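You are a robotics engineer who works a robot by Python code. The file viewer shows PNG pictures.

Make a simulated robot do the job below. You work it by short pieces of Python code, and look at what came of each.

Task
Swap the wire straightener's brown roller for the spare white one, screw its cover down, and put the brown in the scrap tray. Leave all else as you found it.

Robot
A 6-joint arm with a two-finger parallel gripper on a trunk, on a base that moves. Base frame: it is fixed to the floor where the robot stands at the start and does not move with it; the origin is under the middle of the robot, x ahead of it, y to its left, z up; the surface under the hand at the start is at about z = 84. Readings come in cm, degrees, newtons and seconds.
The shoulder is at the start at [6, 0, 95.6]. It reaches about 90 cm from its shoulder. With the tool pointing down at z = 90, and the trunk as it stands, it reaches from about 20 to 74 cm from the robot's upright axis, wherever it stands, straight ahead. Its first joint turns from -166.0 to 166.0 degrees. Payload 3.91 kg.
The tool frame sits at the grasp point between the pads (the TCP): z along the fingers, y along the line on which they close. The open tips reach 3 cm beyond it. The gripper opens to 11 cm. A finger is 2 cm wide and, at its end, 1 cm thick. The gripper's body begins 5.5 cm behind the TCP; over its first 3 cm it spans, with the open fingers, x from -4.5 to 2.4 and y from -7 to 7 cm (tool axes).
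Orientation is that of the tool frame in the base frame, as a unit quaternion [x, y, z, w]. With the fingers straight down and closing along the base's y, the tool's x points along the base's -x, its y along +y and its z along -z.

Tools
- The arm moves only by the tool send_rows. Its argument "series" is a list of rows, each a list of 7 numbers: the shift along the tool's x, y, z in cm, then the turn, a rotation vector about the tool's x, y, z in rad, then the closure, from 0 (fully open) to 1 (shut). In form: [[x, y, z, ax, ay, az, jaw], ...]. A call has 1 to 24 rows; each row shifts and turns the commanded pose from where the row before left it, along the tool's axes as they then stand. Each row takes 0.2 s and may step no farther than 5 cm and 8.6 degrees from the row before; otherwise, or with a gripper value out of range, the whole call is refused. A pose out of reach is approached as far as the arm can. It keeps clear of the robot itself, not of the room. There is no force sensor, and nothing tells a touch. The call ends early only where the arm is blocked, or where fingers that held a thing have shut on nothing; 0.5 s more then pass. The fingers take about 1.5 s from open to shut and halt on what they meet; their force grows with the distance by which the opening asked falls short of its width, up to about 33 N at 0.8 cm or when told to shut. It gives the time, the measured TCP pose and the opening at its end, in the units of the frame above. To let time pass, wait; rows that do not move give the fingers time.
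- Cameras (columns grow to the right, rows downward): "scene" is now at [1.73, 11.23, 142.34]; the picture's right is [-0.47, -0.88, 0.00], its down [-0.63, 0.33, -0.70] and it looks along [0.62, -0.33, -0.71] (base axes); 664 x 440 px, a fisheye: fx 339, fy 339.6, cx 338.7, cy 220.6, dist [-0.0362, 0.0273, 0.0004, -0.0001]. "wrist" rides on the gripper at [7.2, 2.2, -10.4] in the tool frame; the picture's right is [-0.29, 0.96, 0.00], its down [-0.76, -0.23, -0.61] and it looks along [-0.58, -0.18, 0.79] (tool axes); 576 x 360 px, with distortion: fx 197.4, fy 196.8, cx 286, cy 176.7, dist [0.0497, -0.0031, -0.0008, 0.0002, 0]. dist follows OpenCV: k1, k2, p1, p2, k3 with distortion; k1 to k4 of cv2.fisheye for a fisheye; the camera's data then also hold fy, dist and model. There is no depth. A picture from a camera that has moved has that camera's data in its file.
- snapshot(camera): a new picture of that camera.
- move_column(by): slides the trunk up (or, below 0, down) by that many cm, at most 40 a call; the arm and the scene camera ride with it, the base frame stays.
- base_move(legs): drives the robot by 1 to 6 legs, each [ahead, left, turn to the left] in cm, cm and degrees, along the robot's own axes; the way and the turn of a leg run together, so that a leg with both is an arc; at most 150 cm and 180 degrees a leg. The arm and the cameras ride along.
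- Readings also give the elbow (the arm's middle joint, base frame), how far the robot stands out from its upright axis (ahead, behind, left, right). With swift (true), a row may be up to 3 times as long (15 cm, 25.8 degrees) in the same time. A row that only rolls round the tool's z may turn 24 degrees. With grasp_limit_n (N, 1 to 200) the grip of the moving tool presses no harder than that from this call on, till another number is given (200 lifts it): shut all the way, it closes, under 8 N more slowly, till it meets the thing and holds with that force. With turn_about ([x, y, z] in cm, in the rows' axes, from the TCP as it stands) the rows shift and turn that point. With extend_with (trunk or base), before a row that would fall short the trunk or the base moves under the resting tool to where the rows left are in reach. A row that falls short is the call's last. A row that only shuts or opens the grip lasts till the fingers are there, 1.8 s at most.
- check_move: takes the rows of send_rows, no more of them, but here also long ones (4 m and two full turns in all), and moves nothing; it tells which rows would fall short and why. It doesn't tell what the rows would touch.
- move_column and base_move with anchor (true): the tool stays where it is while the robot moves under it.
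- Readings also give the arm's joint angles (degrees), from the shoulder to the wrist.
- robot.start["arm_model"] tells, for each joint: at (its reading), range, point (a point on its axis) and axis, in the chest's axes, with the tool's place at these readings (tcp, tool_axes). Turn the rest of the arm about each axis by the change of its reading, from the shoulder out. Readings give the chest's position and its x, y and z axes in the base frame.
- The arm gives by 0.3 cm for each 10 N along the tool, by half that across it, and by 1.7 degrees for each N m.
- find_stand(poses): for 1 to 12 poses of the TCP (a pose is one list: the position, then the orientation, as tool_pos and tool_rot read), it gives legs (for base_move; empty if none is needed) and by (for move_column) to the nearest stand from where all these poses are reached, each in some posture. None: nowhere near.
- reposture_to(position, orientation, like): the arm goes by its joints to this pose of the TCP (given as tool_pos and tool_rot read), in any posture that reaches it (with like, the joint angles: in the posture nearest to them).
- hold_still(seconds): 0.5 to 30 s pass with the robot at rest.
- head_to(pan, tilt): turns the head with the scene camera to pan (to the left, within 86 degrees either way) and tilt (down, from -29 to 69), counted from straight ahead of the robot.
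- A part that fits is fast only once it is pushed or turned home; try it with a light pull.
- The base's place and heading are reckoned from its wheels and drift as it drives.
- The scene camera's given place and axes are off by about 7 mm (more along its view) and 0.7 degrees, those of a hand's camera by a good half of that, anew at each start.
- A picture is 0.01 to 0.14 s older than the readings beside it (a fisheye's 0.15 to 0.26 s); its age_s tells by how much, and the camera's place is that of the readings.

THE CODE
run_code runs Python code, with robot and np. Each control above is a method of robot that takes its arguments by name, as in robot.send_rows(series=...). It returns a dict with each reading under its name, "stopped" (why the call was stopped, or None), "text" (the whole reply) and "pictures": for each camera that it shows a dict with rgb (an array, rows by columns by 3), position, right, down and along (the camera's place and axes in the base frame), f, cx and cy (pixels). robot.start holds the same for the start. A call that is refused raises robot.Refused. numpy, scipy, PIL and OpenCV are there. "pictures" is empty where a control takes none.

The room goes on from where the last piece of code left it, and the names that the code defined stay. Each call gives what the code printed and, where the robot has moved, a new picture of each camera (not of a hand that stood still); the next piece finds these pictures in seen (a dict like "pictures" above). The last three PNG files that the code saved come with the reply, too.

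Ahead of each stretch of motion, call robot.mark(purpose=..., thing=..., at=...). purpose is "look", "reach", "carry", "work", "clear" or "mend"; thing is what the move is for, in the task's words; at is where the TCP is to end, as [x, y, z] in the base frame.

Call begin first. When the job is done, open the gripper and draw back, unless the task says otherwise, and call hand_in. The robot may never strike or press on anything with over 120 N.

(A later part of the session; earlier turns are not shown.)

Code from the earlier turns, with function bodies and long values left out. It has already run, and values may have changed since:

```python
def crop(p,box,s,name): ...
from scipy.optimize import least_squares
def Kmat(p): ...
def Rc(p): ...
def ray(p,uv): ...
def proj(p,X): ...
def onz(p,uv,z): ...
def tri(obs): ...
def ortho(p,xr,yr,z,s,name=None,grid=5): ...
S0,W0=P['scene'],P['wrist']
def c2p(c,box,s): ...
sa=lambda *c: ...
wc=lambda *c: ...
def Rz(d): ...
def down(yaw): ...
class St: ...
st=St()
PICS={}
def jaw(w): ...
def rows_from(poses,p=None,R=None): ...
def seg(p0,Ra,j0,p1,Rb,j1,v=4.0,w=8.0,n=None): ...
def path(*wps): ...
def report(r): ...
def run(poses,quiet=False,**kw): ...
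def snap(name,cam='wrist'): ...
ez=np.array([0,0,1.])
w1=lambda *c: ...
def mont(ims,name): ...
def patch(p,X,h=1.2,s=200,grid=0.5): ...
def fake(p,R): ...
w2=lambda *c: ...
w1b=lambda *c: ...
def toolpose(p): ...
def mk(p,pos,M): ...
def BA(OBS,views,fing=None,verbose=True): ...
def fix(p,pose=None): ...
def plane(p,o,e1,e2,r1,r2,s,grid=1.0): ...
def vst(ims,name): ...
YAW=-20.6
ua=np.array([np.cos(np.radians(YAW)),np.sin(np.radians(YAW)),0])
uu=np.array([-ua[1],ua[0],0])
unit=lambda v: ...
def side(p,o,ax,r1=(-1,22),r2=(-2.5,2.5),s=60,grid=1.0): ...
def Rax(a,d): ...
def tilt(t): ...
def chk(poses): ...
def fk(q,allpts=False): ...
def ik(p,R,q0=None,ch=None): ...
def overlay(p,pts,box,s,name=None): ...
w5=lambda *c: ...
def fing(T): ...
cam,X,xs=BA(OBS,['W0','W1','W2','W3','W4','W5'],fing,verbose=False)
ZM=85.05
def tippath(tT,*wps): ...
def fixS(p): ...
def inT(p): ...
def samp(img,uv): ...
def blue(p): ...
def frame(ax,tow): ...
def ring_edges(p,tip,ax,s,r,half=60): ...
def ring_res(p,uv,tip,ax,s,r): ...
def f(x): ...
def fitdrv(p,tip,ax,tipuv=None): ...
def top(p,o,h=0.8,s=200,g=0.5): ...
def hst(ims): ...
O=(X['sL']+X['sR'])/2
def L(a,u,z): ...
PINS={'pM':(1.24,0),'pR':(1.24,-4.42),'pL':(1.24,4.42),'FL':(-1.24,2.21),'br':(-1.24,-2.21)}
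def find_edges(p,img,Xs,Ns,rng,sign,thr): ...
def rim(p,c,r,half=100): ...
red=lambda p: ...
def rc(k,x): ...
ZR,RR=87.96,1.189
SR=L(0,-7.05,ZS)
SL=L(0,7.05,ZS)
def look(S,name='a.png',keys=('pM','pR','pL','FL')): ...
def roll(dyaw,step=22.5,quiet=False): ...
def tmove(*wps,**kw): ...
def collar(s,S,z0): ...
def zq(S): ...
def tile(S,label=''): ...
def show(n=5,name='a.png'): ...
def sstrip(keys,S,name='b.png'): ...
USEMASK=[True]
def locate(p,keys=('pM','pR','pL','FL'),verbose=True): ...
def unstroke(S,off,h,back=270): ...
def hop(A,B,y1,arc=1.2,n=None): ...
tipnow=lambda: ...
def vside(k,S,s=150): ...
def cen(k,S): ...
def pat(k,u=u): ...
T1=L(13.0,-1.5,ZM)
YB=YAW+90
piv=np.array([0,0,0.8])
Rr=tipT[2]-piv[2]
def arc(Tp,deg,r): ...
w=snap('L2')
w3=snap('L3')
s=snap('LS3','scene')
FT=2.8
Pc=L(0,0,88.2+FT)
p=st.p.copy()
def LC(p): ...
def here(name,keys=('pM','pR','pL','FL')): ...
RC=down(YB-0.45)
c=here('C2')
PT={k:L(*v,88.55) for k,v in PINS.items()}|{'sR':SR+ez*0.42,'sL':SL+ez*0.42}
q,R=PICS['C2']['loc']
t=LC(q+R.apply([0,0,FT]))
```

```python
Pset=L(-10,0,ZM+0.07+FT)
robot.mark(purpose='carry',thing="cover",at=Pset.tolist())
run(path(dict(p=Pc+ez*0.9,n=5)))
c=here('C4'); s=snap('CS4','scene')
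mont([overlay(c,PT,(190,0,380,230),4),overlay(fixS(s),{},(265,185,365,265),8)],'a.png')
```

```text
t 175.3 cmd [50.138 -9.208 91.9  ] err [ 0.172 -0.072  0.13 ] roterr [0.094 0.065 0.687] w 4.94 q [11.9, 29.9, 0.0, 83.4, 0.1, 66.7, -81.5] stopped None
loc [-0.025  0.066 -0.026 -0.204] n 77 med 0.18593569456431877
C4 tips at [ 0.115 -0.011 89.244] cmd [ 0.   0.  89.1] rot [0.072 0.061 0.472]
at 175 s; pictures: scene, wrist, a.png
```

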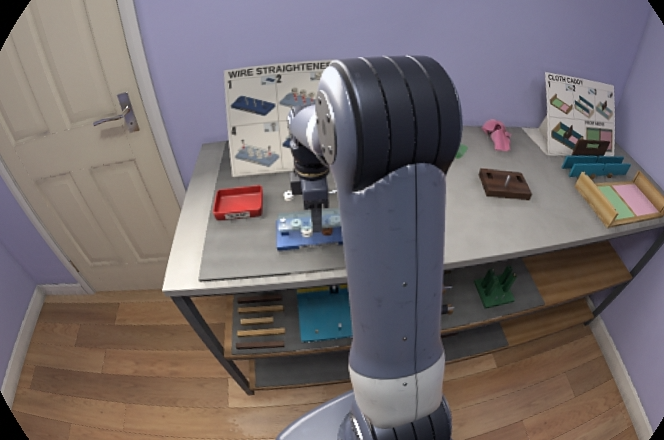

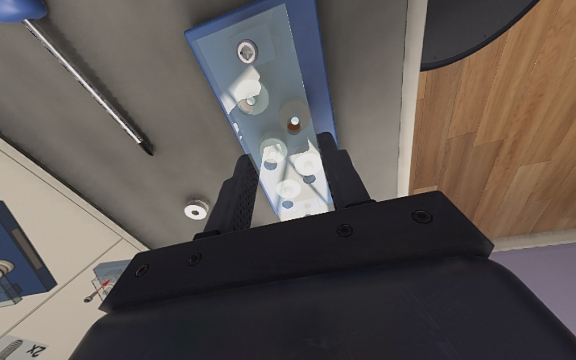

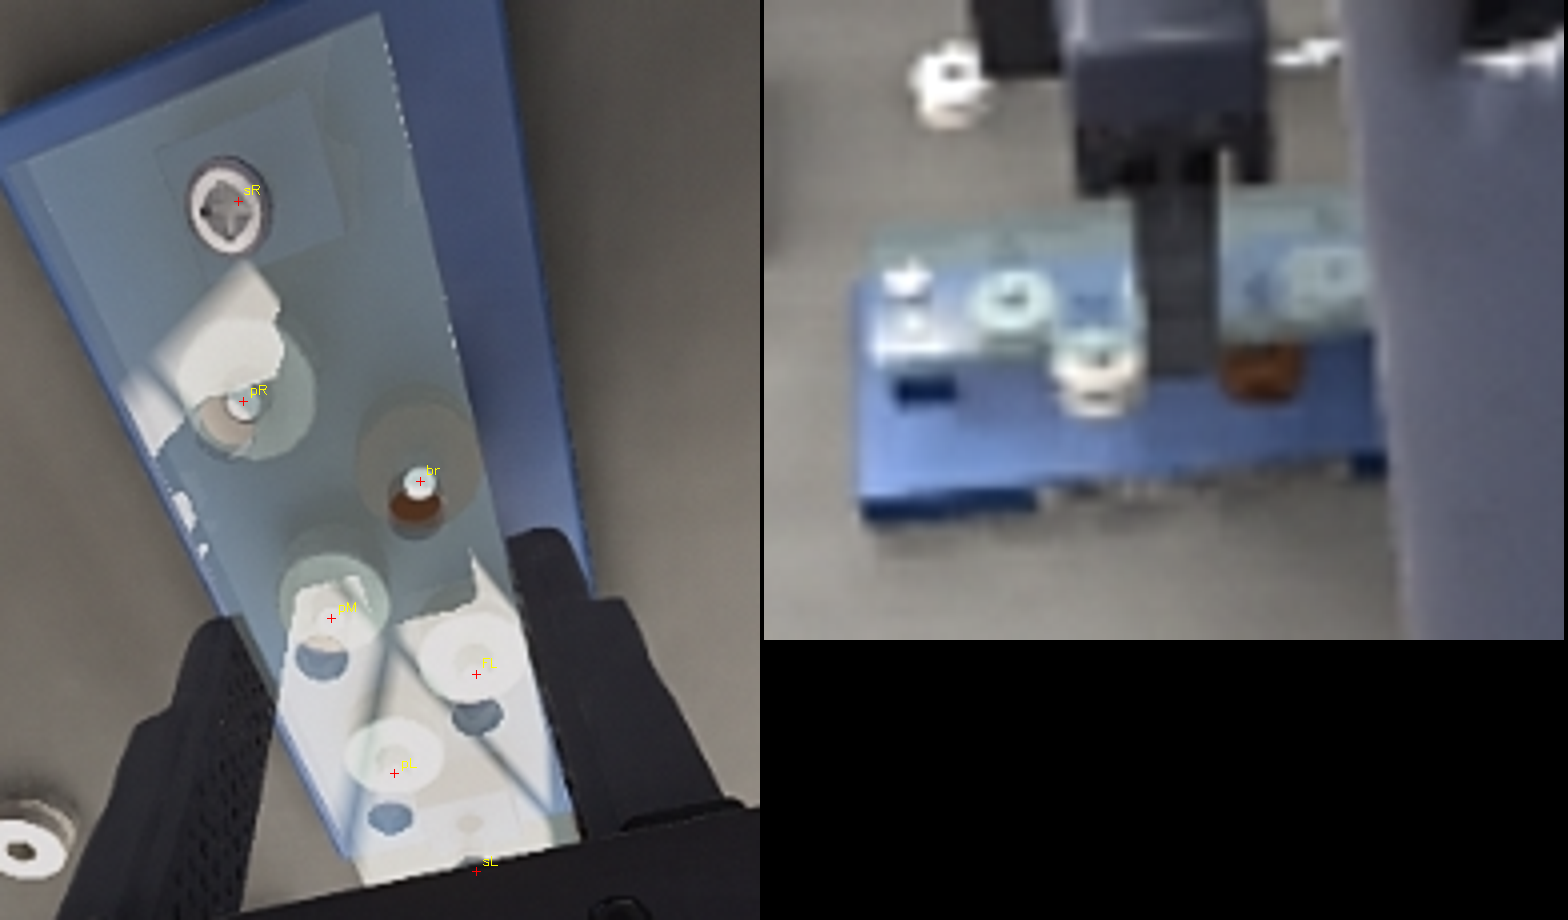

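```python
run(path(dict(p=Pc+ez*1.9,n=1),dict(p=L(-2,0,93.4),n=1),dict(p=L(-8.5,0,92.8),n=3),dict(p=L(-10,0,91),n=1),dict(p=Pset+ez*0.7,n=2),dict(p=Pset-ez*0.1,n=4)))
w=snap('C5'); s=snap('CS5','scene'); print(LC(toolpose(w)[0]))
mont([overlay(fix(w),{},(190,0,380,230),4),overlay(fixS(s),{},(265,205,365,285),8)],'a.png')
```

```text
t 178.3 cmd [40.777 -5.689 87.82 ] err [ 0.033 -0.171  0.18 ] roterr [0.094 0.065 0.527] w 4.94 q [9.7, 20.6, 0.0, 105.6, 0.1, 53.9, -79.3] stopped None
[-9.931 -0.191 87.976]
at 178 s; pictures: scene, wrist, a.png
```

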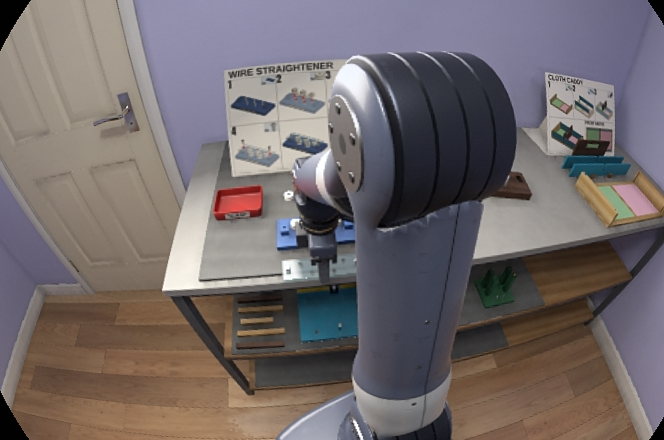

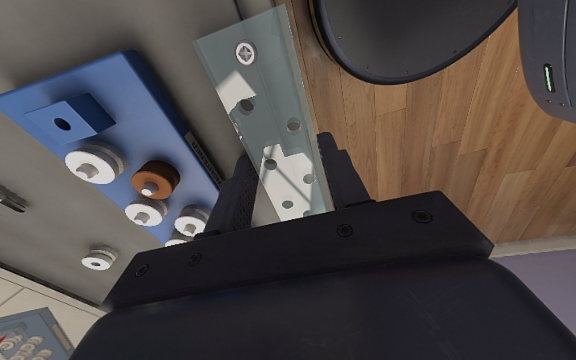

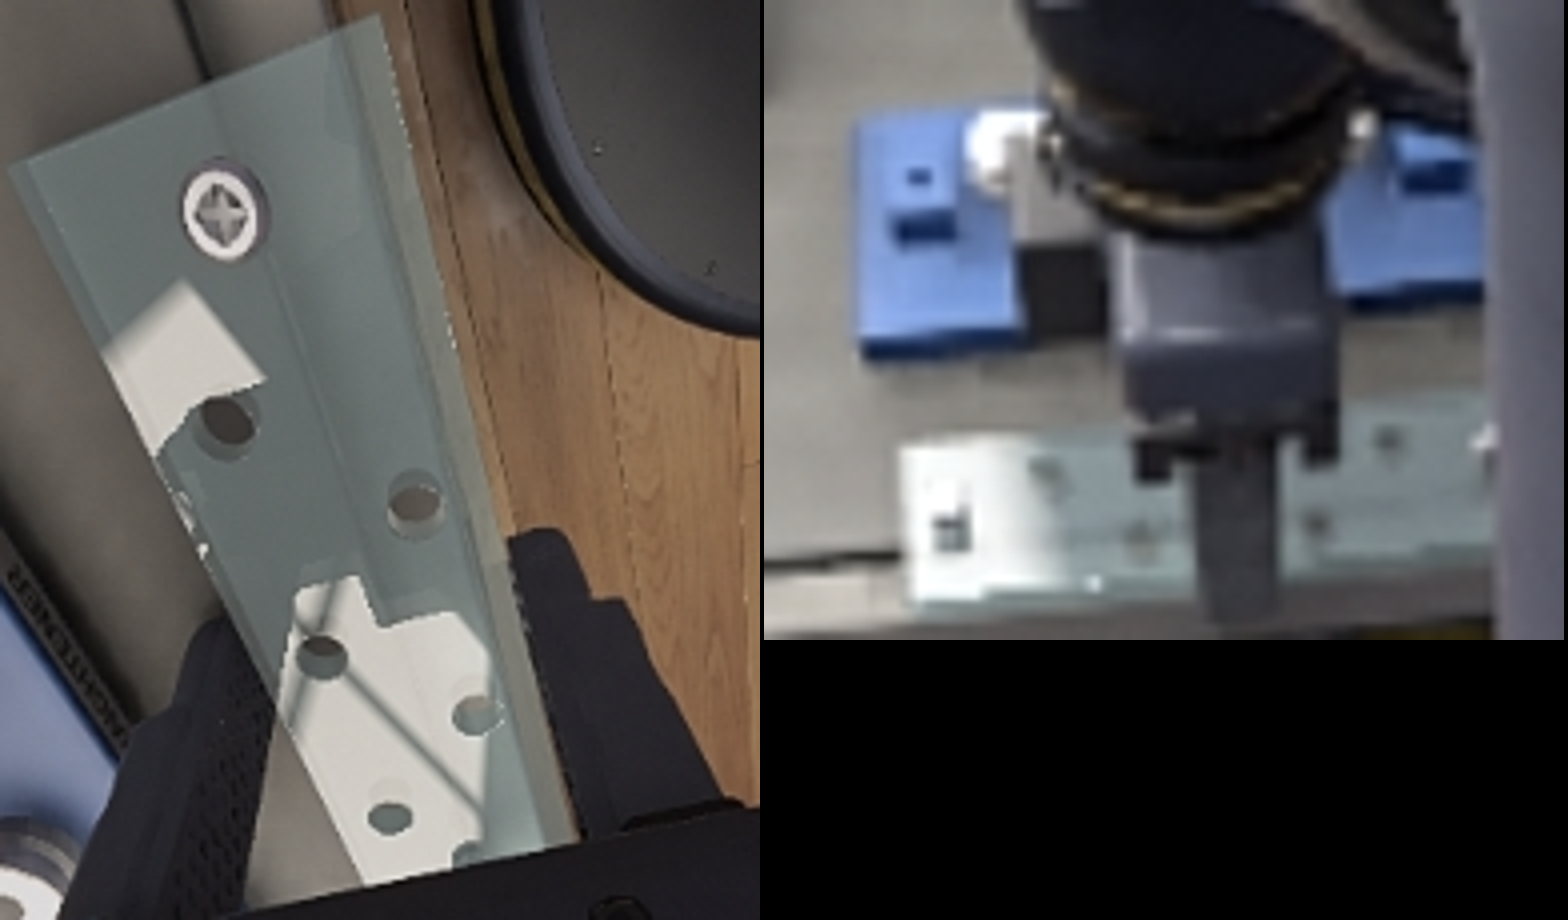

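```python
c=fix(PICS['C5']); print([LC(onz(c,c2p(u,(190,0),4),ZM)) for u in [(180,5),(262,250),(365,540)]])
a_edge=LC(onz(c,c2p((262,250),(190,0),4),ZM))[0]; assert a_edge<-9.7
Pset=L(-8.45,0,ZM+0.07+FT)
robot.mark(purpose='mend',thing="cover",at=Pset.tolist())
run(path(dict(p=st.p+ez*0.9,n=2),dict(p=Pset+ez*0.8,n=2),dict(p=Pset+ez*0.6,n=1),dict(p=Pset-ez*0.1,n=3)))
w=snap('C6'); s=snap('CS6','scene'); print(LC(toolpose(w)[0]))
mont([overlay(fix(w),{},(150,0,380,260),4),overlay(fixS(s),{},(265,205,365,285),6)],'a.png')
```

```text
[array([-10.081,  -9.221,  85.05 ]), array([-10.045,  -6.568,  85.05 ]), array([-10.078,  -1.839,  85.05 ])]
t 180.4 cmd [42.228 -6.235 87.82 ] err [-0.008 -0.135  0.1  ] roterr [0.094 0.065 0.527] w 4.94 q [10.0, 22.5, 0.0, 102.9, 0.1, 54.8, -79.6] stopped None
[-8.411 -0.131 87.989]
at 180 s; pictures: scene, wrist, a.png
```

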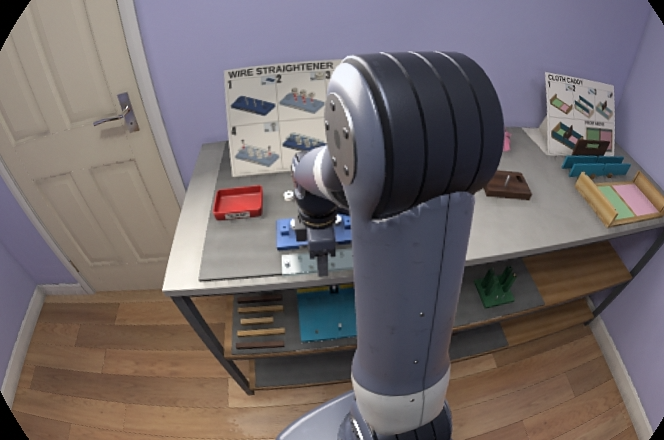

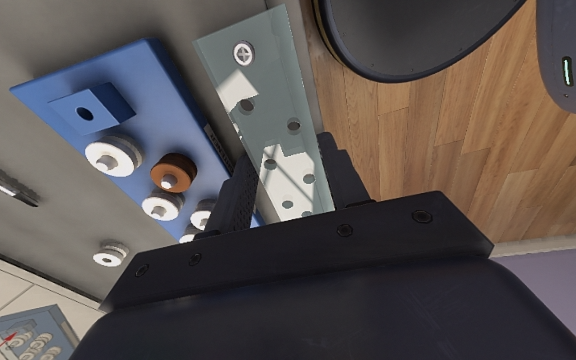

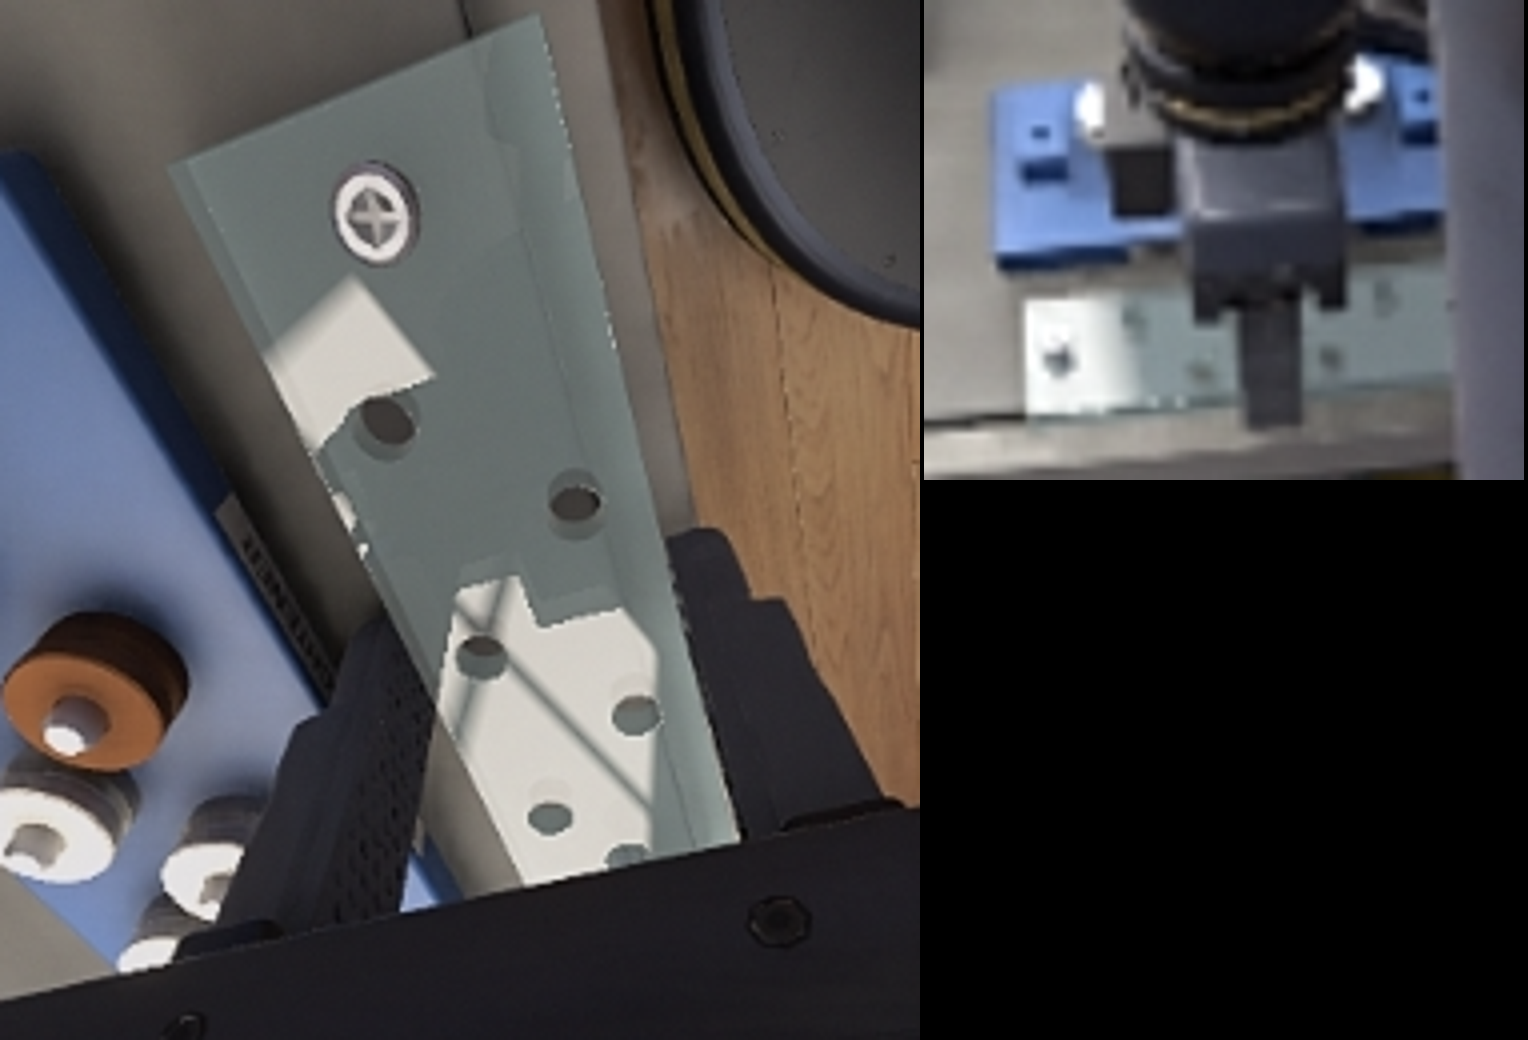

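```python
robot.mark(purpose='clear',thing="cover",at=(Pset+ez*5).tolist())
run(path(dict(j=jaw(5.55),n=1))); w7=snap('C7')
Pb=L(-1.24-0.15,-2.21,86.85+FT); RA=down(YAW-0.4)
robot.mark(purpose='reach',thing="brown roller",at=Pb.tolist())
run(path(dict(p=Pset+ez*1.5,n=2),dict(p=Pset+ez*4.7,n=1),dict(p=Pb+ez*3.5,R=down(YAW+4),j=jaw(3.2),n=11),dict(p=Pb+ez*2.2,R=RA,n=1)))
c=here('B1'); PT={k:L(*v,88.55) for k,v in PINS.items()}|{'sR':L(0,-7.05,88.1),'sL':L(0,7.05,88.1),'spare':X['spare']}
overlay(c,PT,(130,0,450,230),4.5,'a.png');
```

```text
t 180.7 cmd [42.228 -6.235 87.82 ] err [ 0.052 -0.205  0.2  ] roterr [0.124 0.224 0.687] w 5.55 q [10.1, 22.5, 0.0, 102.9, 0.1, 54.7, -79.7] stopped None
t 184.4 cmd [ 48.059 -10.787  91.85 ] err [ 0.111 -0.103  0.16 ] roterr [-0.071  0.246  0.606] w 3.16 q [14.3, 27.7, 0.0, 86.7, -0.1, 65.8, 6.2] stopped None
loc [ 0.01   0.017 -0.055 -0.056] n 66 med 0.14394377702316677
B1 tips at [-1.284 -2.236 89.264] cmd [-1.39 -2.21 89.05] rot [-0.055  0.251  0.504]
at 184 s; pictures: scene, wrist, a.png
```

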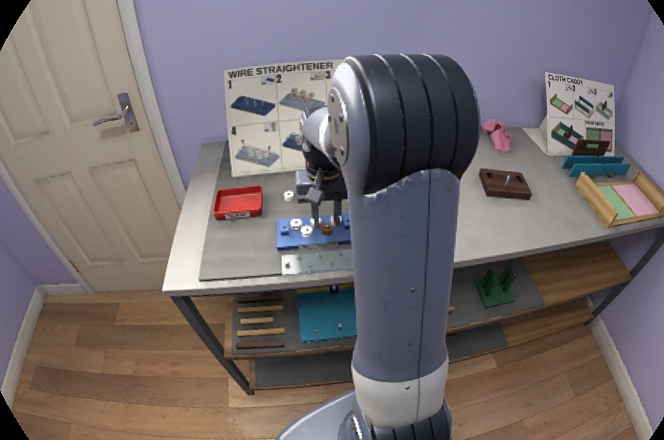

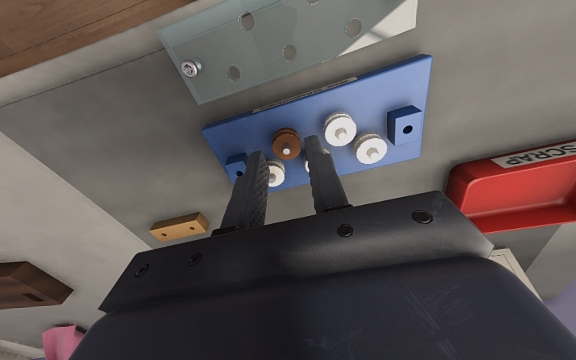

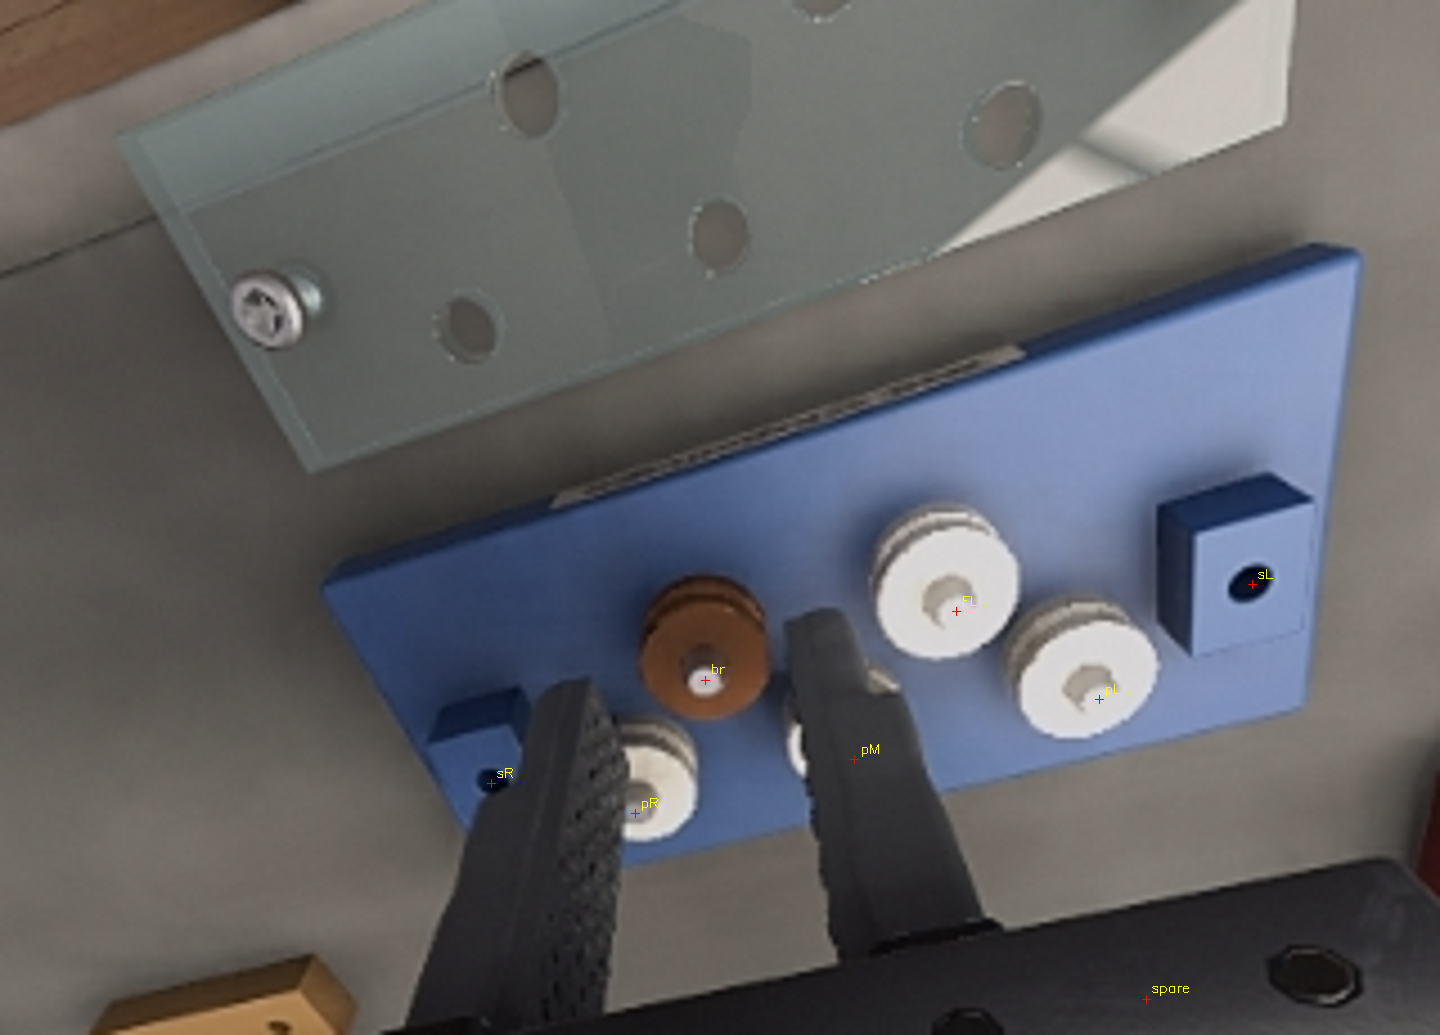

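```python
Pb2=Pb-ua*0.08+uu*0.03-ez*0.15
run(path(dict(p=Pb2+ez*0.5,n=2),dict(p=Pb2,n=2))); c2_=here('B2')
run(path(dict(j=1.0)),grasp_limit_n=10); c3_=here('B3')
Sf=fixS(S0)
cs=[sa(82,318),sa(372,298),sa(372,155),sa(100,178)]
print('tray rim',[LC(onz(Sf,u,87.8)) for u in cs],'base',[LC(onz(Sf,u,ZM)) for u in (sa(100,360),sa(365,337))])
Pt=L(14.5,15.5,ZM+0.7+FT)
robot.mark(purpose='carry',thing="brown roller",at=Pt.tolist())
run(path(dict(p=Pb2+ez*0.5,n=1),dict(p=Pb2+ez*3.2,n=3))); c4_=here('B4')
mont([overlay(c,PT,(230,90,400,200),3) for c in (c2_,c3_,c4_)],'a.png')
```

```text
t 185.8 cmd [ 47.995 -10.731  89.5  ] err [ 0.155 -0.059  0.19 ] roterr [-0.071  0.246  0.606] w 3.16 q [14.3, 29.6, 0.0, 88.7, -0.1, 62.0, 6.1] stopped None
loc [-0.016 -0.019 -0.047 -0.097] n 64 med 0.10986350125187645
B2 tips at [-1.403 -2.255 86.828] cmd [-1.47 -2.18 86.7 ] rot [-0.13   0.239  0.538]
t 186.8 cmd [ 47.995 -10.731  89.5  ] err [ 0.145 -0.039  0.22 ] roterr [0.    0.    0.606] w 2.36 q [14.4, 29.4, 0.0, 88.9, 0.1, 61.6, 5.9] stopped None
loc [-0.123 -0.004 -0.008 -0.132] n 67 med 0.10875331862631776
B3 tips at [-1.425 -2.233 86.892] cmd [-1.47 -2.18 86.7 ] rot [ 0.026 -0.063  0.536]
tray rim [array([ 7.205, 24.464, 87.8  ]), array([ 6.741, 12.395, 87.8  ]), array([15.626, 12.757, 87.8  ]), array([15.992, 24.946, 87.8  ])] base [array([ 7.554, 24.446, 85.05 ]), array([ 7.444, 13.142, 85.05 ])]
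t 188.0 cmd [ 47.995 -10.731  92.7  ] err [ 0.205 -0.029  0.16 ] roterr [-0.021 -0.113  0.606] w 2.34 q [14.5, 26.8, 0.0, 86.6, 0.1, 66.5, 5.9] stopped None
loc [-0.114 -0.047 -0.016 -0.136] n 63 med 0.10975864757753702
B4 tips at [-1.419 -2.286 90.081] cmd [-1.47 -2.18 89.9 ] rot [ 0.004 -0.095  0.475]
at 188 s; pictures: scene, wrist, a.png
```

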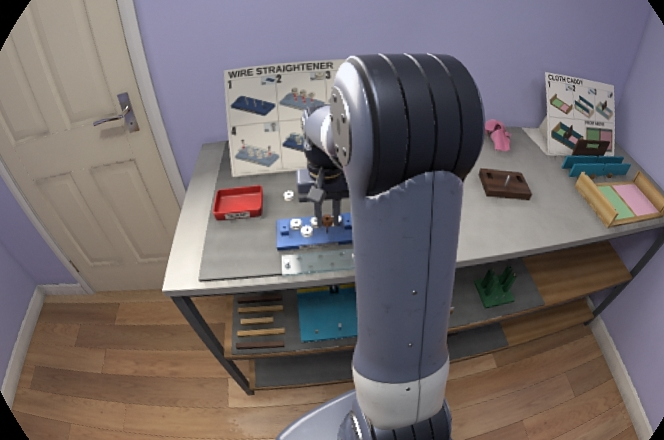

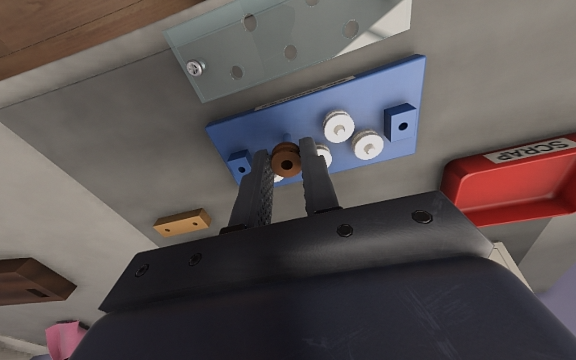

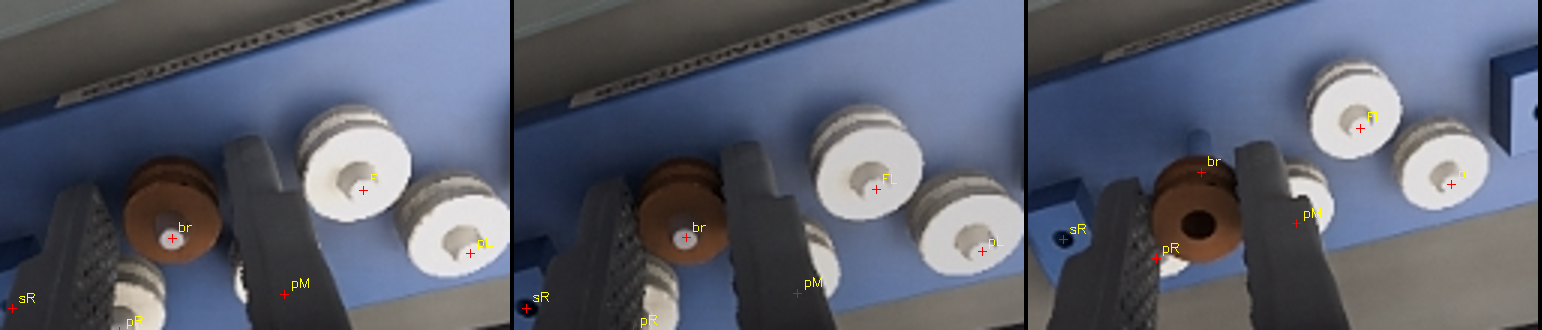

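```python
Pt=L(11.4,18.3,ZM+0.58+FT)
robot.mark(purpose='carry',thing="brown roller to the scrap tray",at=Pt.tolist())
run(path(dict(p=L(-0.5,-0.7,93.6),n=1),dict(p=L(10.6,17,93.6),n=5),dict(p=L(11.4,18.3,92.2),n=1),dict(p=Pt+ez*0.6,n=2),dict(p=Pt,n=2)))
w=snap('B5'); s=snap('BS5','scene')
mont([overlay(fix(w),{},(150,30,430,230),3),overlay(fixS(s),{},(200,160,300,240),6)],'a.png')
```

```text
t 190.5 cmd [67.247  3.911 88.43 ] err [-0.077  0.179  0.2  ] roterr [0.    0.    0.606] w 2.34 q [-3.8, 56.5, 0.0, 44.1, 0.1, 79.4, 24.2] stopped None
at 191 s; pictures: scene, wrist, a.png
```

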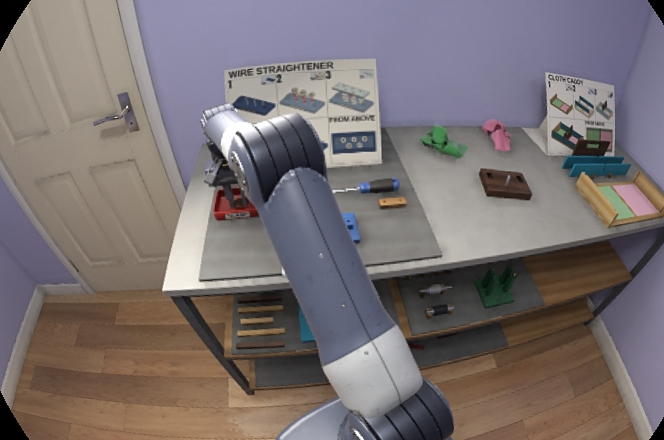

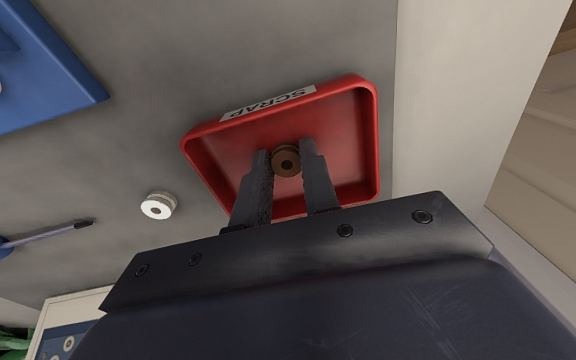

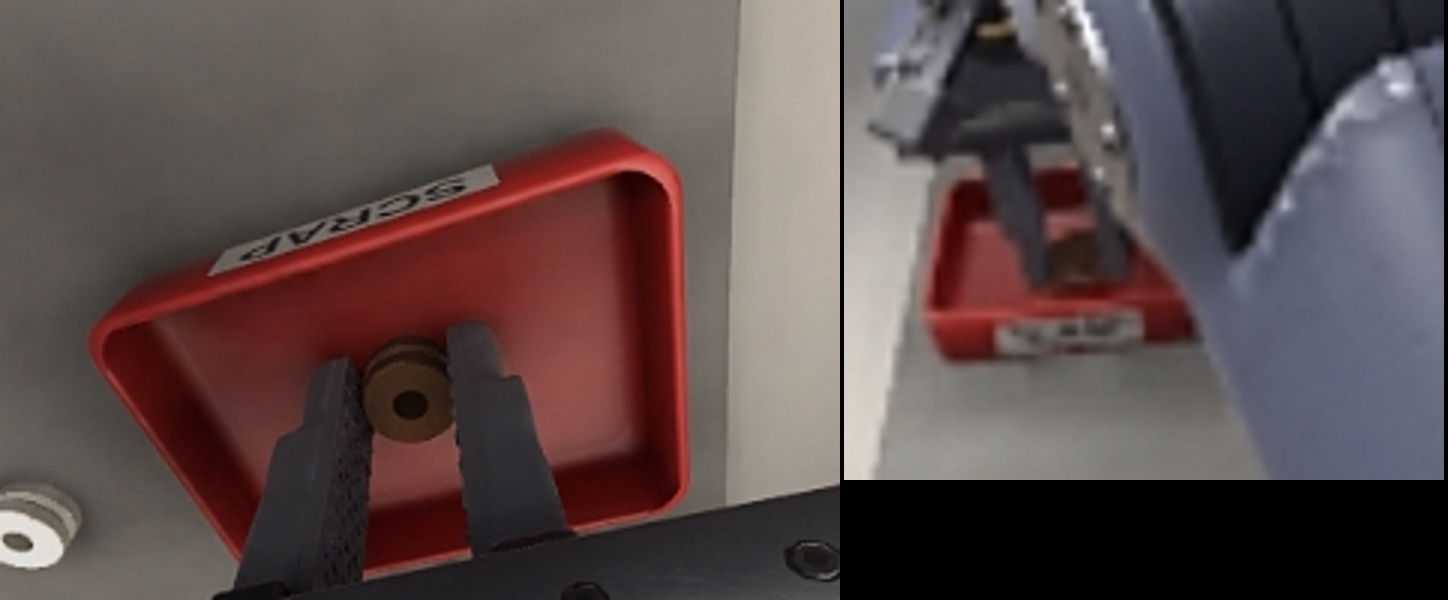

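```python
sp,res=tri([(fix(PICS['B5']),c2p((17,542),(150,30),3)),(cam['W2'],w2(1157,514)),(fix(PICS['C4'],PICS['C4']['loc']),c2p((21,851),(190,0),4))]); print(LC(sp),res)
sp=LC(sp); Ps=L(sp[0]-0.15,sp[1],ZM+0.35+FT)
robot.mark(purpose='clear',thing="brown roller",at=(Pt+ez*4).tolist())
run(path(dict(j=jaw(3.4),n=1)),quiet=True); w=snap('B6')
robot.mark(purpose='reach',thing="spare white roller",at=Ps.tolist())
run(path(dict(p=Pt+ez*1.5,n=1),dict(p=Pt+ez*4.0-uu*0.7,n=1),dict(p=Ps+ez*4.0+uu*1.0,n=3),dict(p=Ps+ez*1.8,n=2)))
w=snap('B7'); c=fix(w)
def fitroller(c,c0,sign=-1,half=180,freez=False,skip=None):
    x=np.array(c0,float)
    for rng in (6,3,2):
        Xs,N_=rim(c,x,RR,half); e,n,ok=find_edges(c,red(c),Xs,N_,rng,sign,6)
        if skip is not None: ok&=skip(N_)
        def f(y): return np.r_[((proj(c,y+RR*N_[ok])-e[ok])*n[ok]).sum(1),(y[2]-c0[2])*(0.3 if freez else 100)]
        s=least_squares(f,x,loss='cauchy',f_scale=0.4); x=s.x
    print('  roller n',ok.sum(),'med',np.median(np.abs(s.fun))); return x
rc_=fitroller(c,L(sp[0],sp[1],ZM+1.42),half=100); q,R=toolpose(w); print('roller',LC(rc_),'tips',LC(q+R.apply([0,0,FT])),'cmd',LC(st.p))
mont([overlay(fix(PICS['B6']),{},(230,90,350,200),5),overlay(c,{'':rc_},(230,90,350,200),5)],'a.png')
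```

```text
[12.871  5.867 86.565] [array([ 0.9, -0.5]), array([-1.2,  1.1]), array([0.1, 0.8])]
t 193.0 cmd [64.109 -8.192 90.   ] err [0.231 0.232 0.08 ] roterr [0.021 0.113 0.606] w 3.45 q [7.7, 51.3, 0.0, 51.0, 0.1, 77.7, 12.6] stopped None
  roller n 21 med 0.15052149504755627
roller [12.996  5.869 86.47 ] tips [12.859  6.202 87.37 ] cmd [12.721  5.867 90.   ]
at 193 s; pictures: scene, wrist, a.png
```

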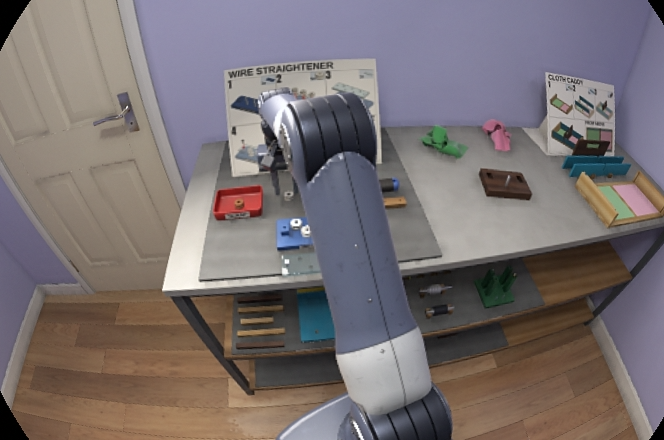

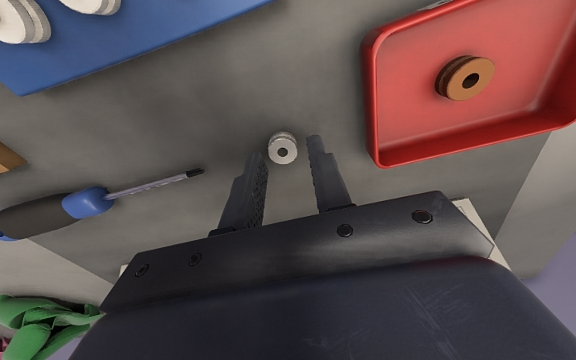

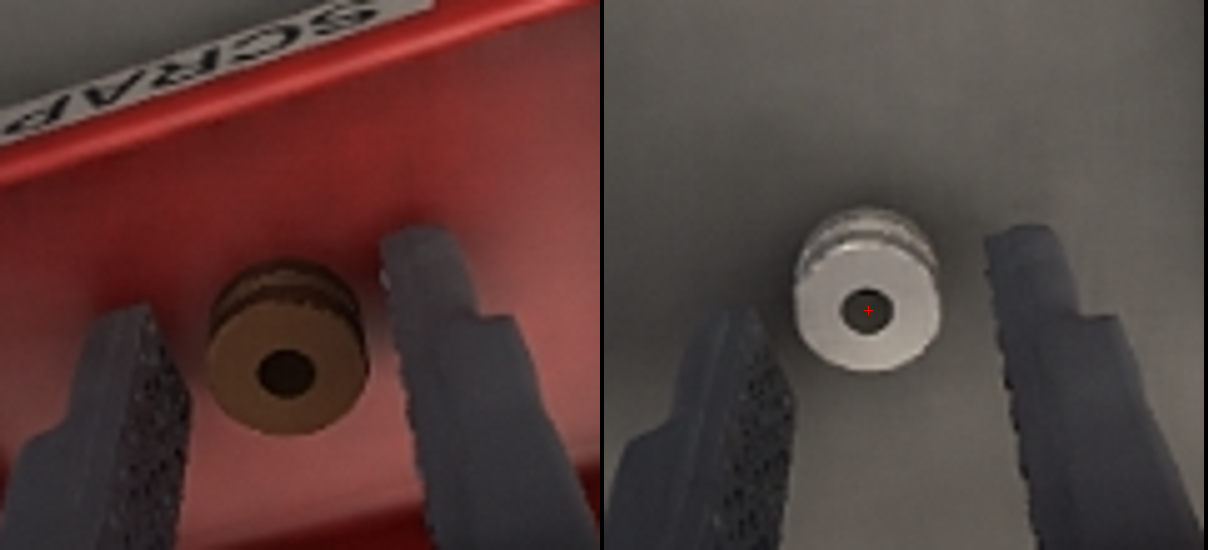

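```python
Ps2=Ps-uu*0.3-ua*0.03-ez*0.17
run(path(dict(p=Ps2+ez*1.2,n=1),dict(p=Ps2,n=2))); w8=snap('B8')
r=run(path(dict(j=1.0)),grasp_limit_n=10); w9=snap('B9')
assert 2.2<r['grip_width']<2.5
robot.mark(purpose='carry',thing="spare white roller",at=Pb2.tolist())
run(path(dict(p=Ps2+ez*1.2,n=1),dict(p=Ps2+ez*4.5-ua*1,n=1),dict(p=Pb2+ez*3.7+ua*1+uu*0.6,n=4),dict(p=Pb2+ez*2.9,n=1),dict(p=Pb2+ez*2.5,n=1)))
c=here('B10')
mont([overlay(fix(PICS['B4']),{},(250,110,330,190),6),overlay(fix(w9),{},(250,110,330,190),6),overlay(c,PT,(250,110,330,190),6)],'a.png')
```

```text
t 194.6 cmd [63.976 -8.462 88.03 ] err [0.084 0.202 0.2  ] roterr [0.    0.    0.606] w 3.45 q [8.1, 52.0, 0.0, 53.0, 0.1, 74.9, 12.3] stopped None
t 195.8 cmd [63.976 -8.462 88.03 ] err [0.094 0.172 0.16 ] roterr [-0.163  0.38   0.606] w 2.29 q [8.1, 52.2, 0.0, 52.7, 0.0, 75.3, 12.3] stopped None
t 198.0 cmd [ 47.995 -10.731  92.   ] err [ 0.135 -0.029  0.36 ] roterr [0.021 0.113 0.606] w 2.32 q [14.3, 27.2, 0.0, 87.1, -0.1, 65.8, 6.1] stopped None
loc [-0.117 -0.02  -0.068 -0.087] n 64 med 0.11466578998706739
B10 tips at [-1.492 -2.205 89.471] cmd [-1.47 -2.18 89.2 ] rot [-0.053  0.115  0.598]
at 198 s; pictures: scene, wrist, a.png
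```

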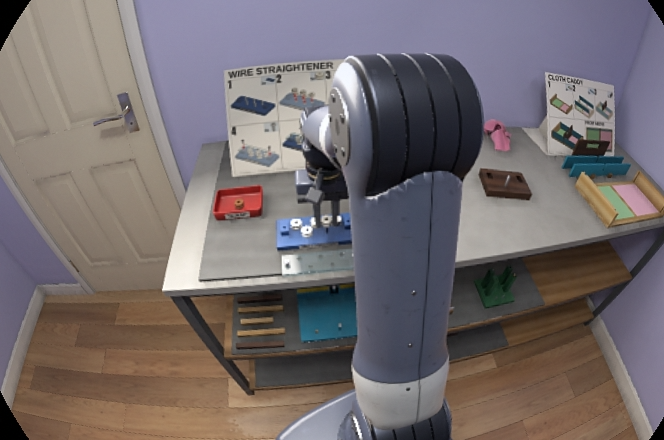

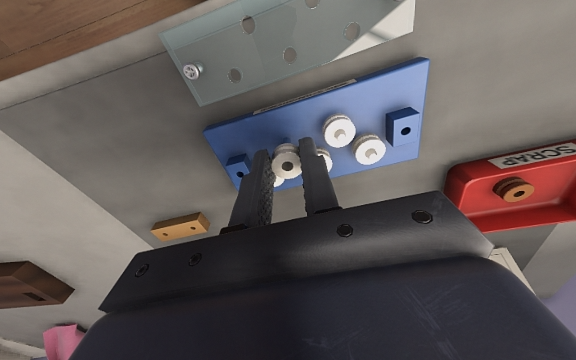

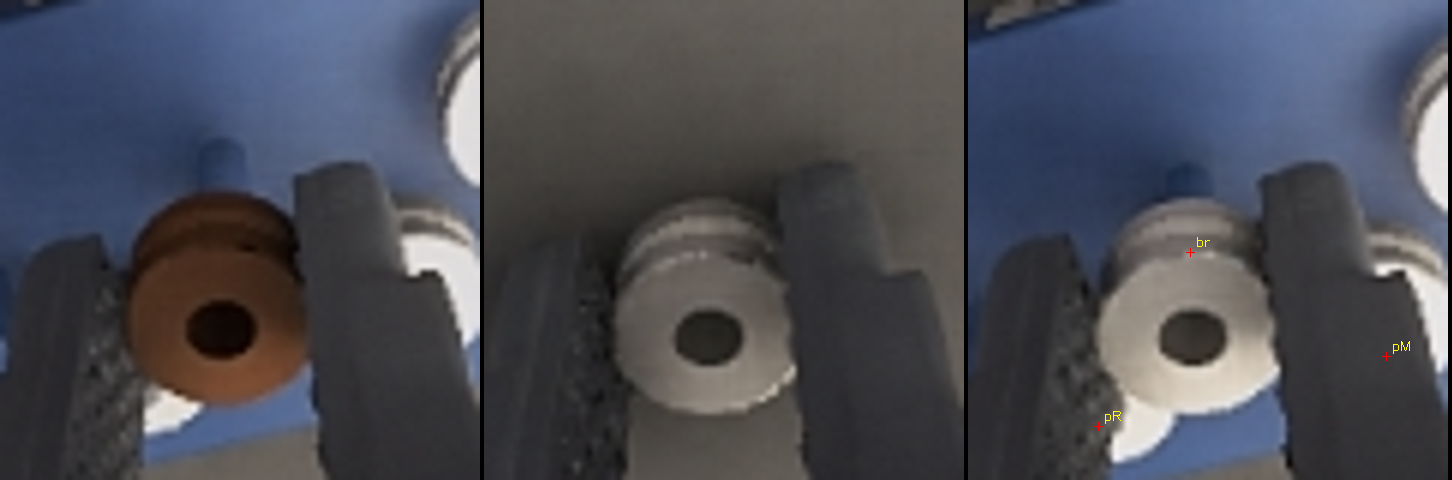

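```python
Pb3=Pb2-ua*0.04-uu*0.02
run(path(dict(p=Pb3+ez*1.3,n=4))); c=here('B11')
t=LC(PICS['B11']['loc'][0]); 
if t[2]-st.p[2]<0.36:
    run(path(dict(p=Pb3-ez*0.08,n=4))); c2_=here('B12')
    mont([overlay(c,PT,(250,110,330,190),6),overlay(c2_,PT,(250,110,380,190),6)],'a.png')
else: overlay(c,PT,(250,110,330,190),6,'a.png')
```

```text
t 199.4 cmd [ 47.95  -10.736  90.8  ] err [ 0.05  -0.024  0.09 ] roterr [0.021 0.113 0.606] w 2.31 q [14.4, 28.3, 0.0, 88.0, 0.0, 63.9, 6.0] stopped None
loc [-0.044  0.014  0.019 -0.109] n 66 med 0.09983277700845371
B11 tips at [-1.486 -2.232 88.17 ] cmd [-1.51 -2.2  88.  ] rot [-0.066  0.156  0.543]
t 200.6 cmd [ 47.95  -10.736  89.42 ] err [ 0.12  -0.044  0.35 ] roterr [ 0.113 -0.021  0.606] w 2.28 q [14.4, 29.3, 0.0, 88.9, 0.0, 61.8, 5.9] stopped None
loc [-0.045 -0.059 -0.023 -0.069] n 66 med 0.10408872517664261
B12 tips at [-1.463 -2.244 86.965] cmd [-1.51 -2.2  86.62] rot [0.028 0.03  0.541]
at 201 s; pictures: scene, wrist, a.png
```

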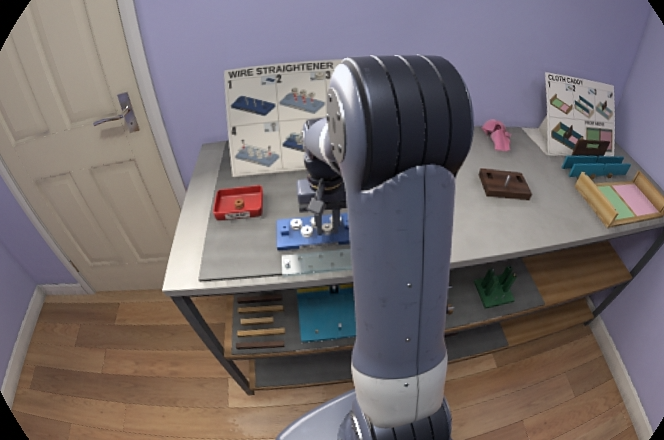

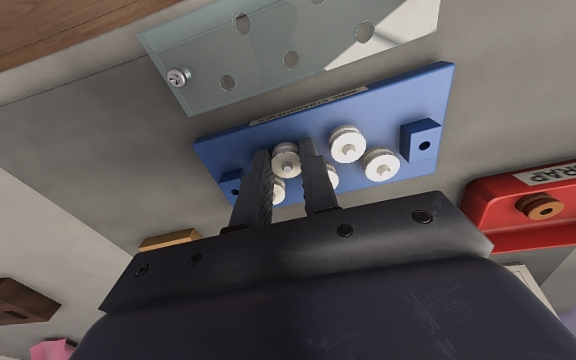

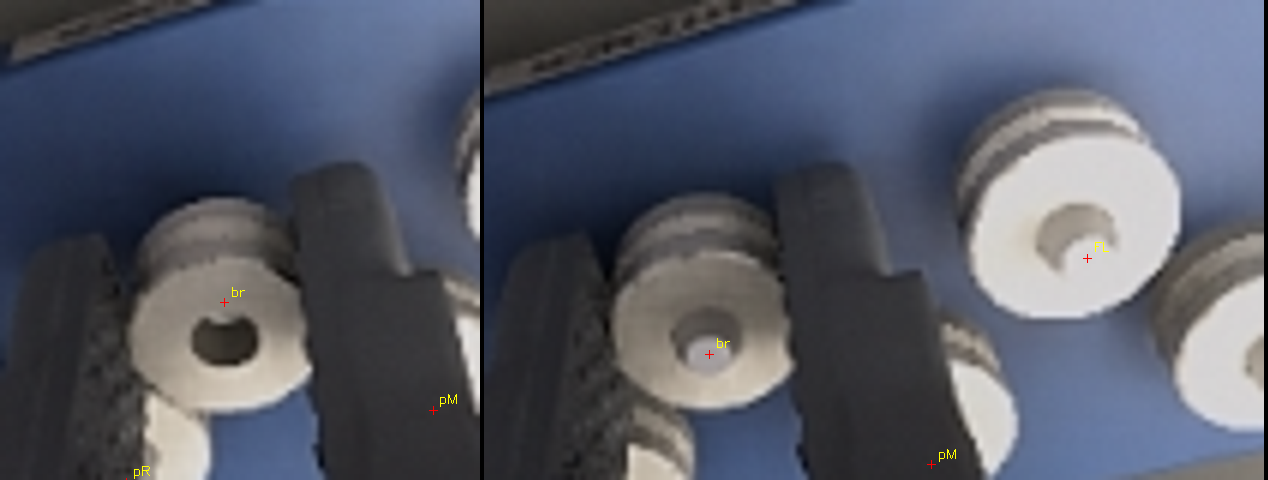

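```python
robot.mark(purpose='clear',thing="spare white roller",at=(Pb3+ez*3.5).tolist())
run(path(dict(j=jaw(3.1),p=Pb3+ez*0.05,n=2),dict(p=Pb3+ez*1.2,n=1),dict(p=Pb3+ez*3.5,n=1)),quiet=True); cB=here('B13')
robot.mark(purpose='reach',thing="cover",at=Pset.tolist())
RC=down(YB+0.2)
run(path(dict(p=Pset+ez*4.9-uu*0.1,R=RC,j=jaw(5.6),n=11,w=8.5),dict(p=Pset+ez*1.7-uu*0.1,n=2)))
c=here('C8')
def CP(a,u,z,th=0): 
    d={k:L(a+v[0]-th*v[1],u+v[1]+th*v[0],z) for k,v in PINS.items()}; d.update(sR=L(a+7.05*th,u-7.05,z+0.73),sL=L(a-7.05*th,u+7.05,z+0.73),n=L(a-2.47+8.18*th,u-8.18,z),f=L(a+2.47+8.18*th,u-8.18,z)); return d
overlay(cB,CP(-8.42,-0.15,ZM+0.8),(130,0,450,200),4,'b.png'); overlay(c,CP(-8.42,-0.15,ZM+0.8),(150,0,380,240),4.5,'a.png');
```

```text
loc [-0.147 -0.066 -0.049 -0.106] n 71 med 0.1276766754207966
B13 tips at [-1.402 -2.353 90.34 ] cmd [-1.51 -2.2  90.2 ] rot [0.096 0.081 0.541]
t 205.9 cmd [42.193 -6.328 89.62 ] err [-0.003 -0.052  0.07 ] roterr [-0.094 -0.065  0.863] w 5.57 q [9.9, 20.5, 0.0, 101.9, -0.1, 57.4, -80.2] stopped None
loc [-0.122  0.007 -0.066 -0.135] n 65 med 0.10728990218172661
C8 tips at [-8.546 -0.186 86.867] cmd [-8.45 -0.1  86.82] rot [-0.15  -0.078  0.701]
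at 206 s; pictures: scene, wrist, b.png, a.png
```

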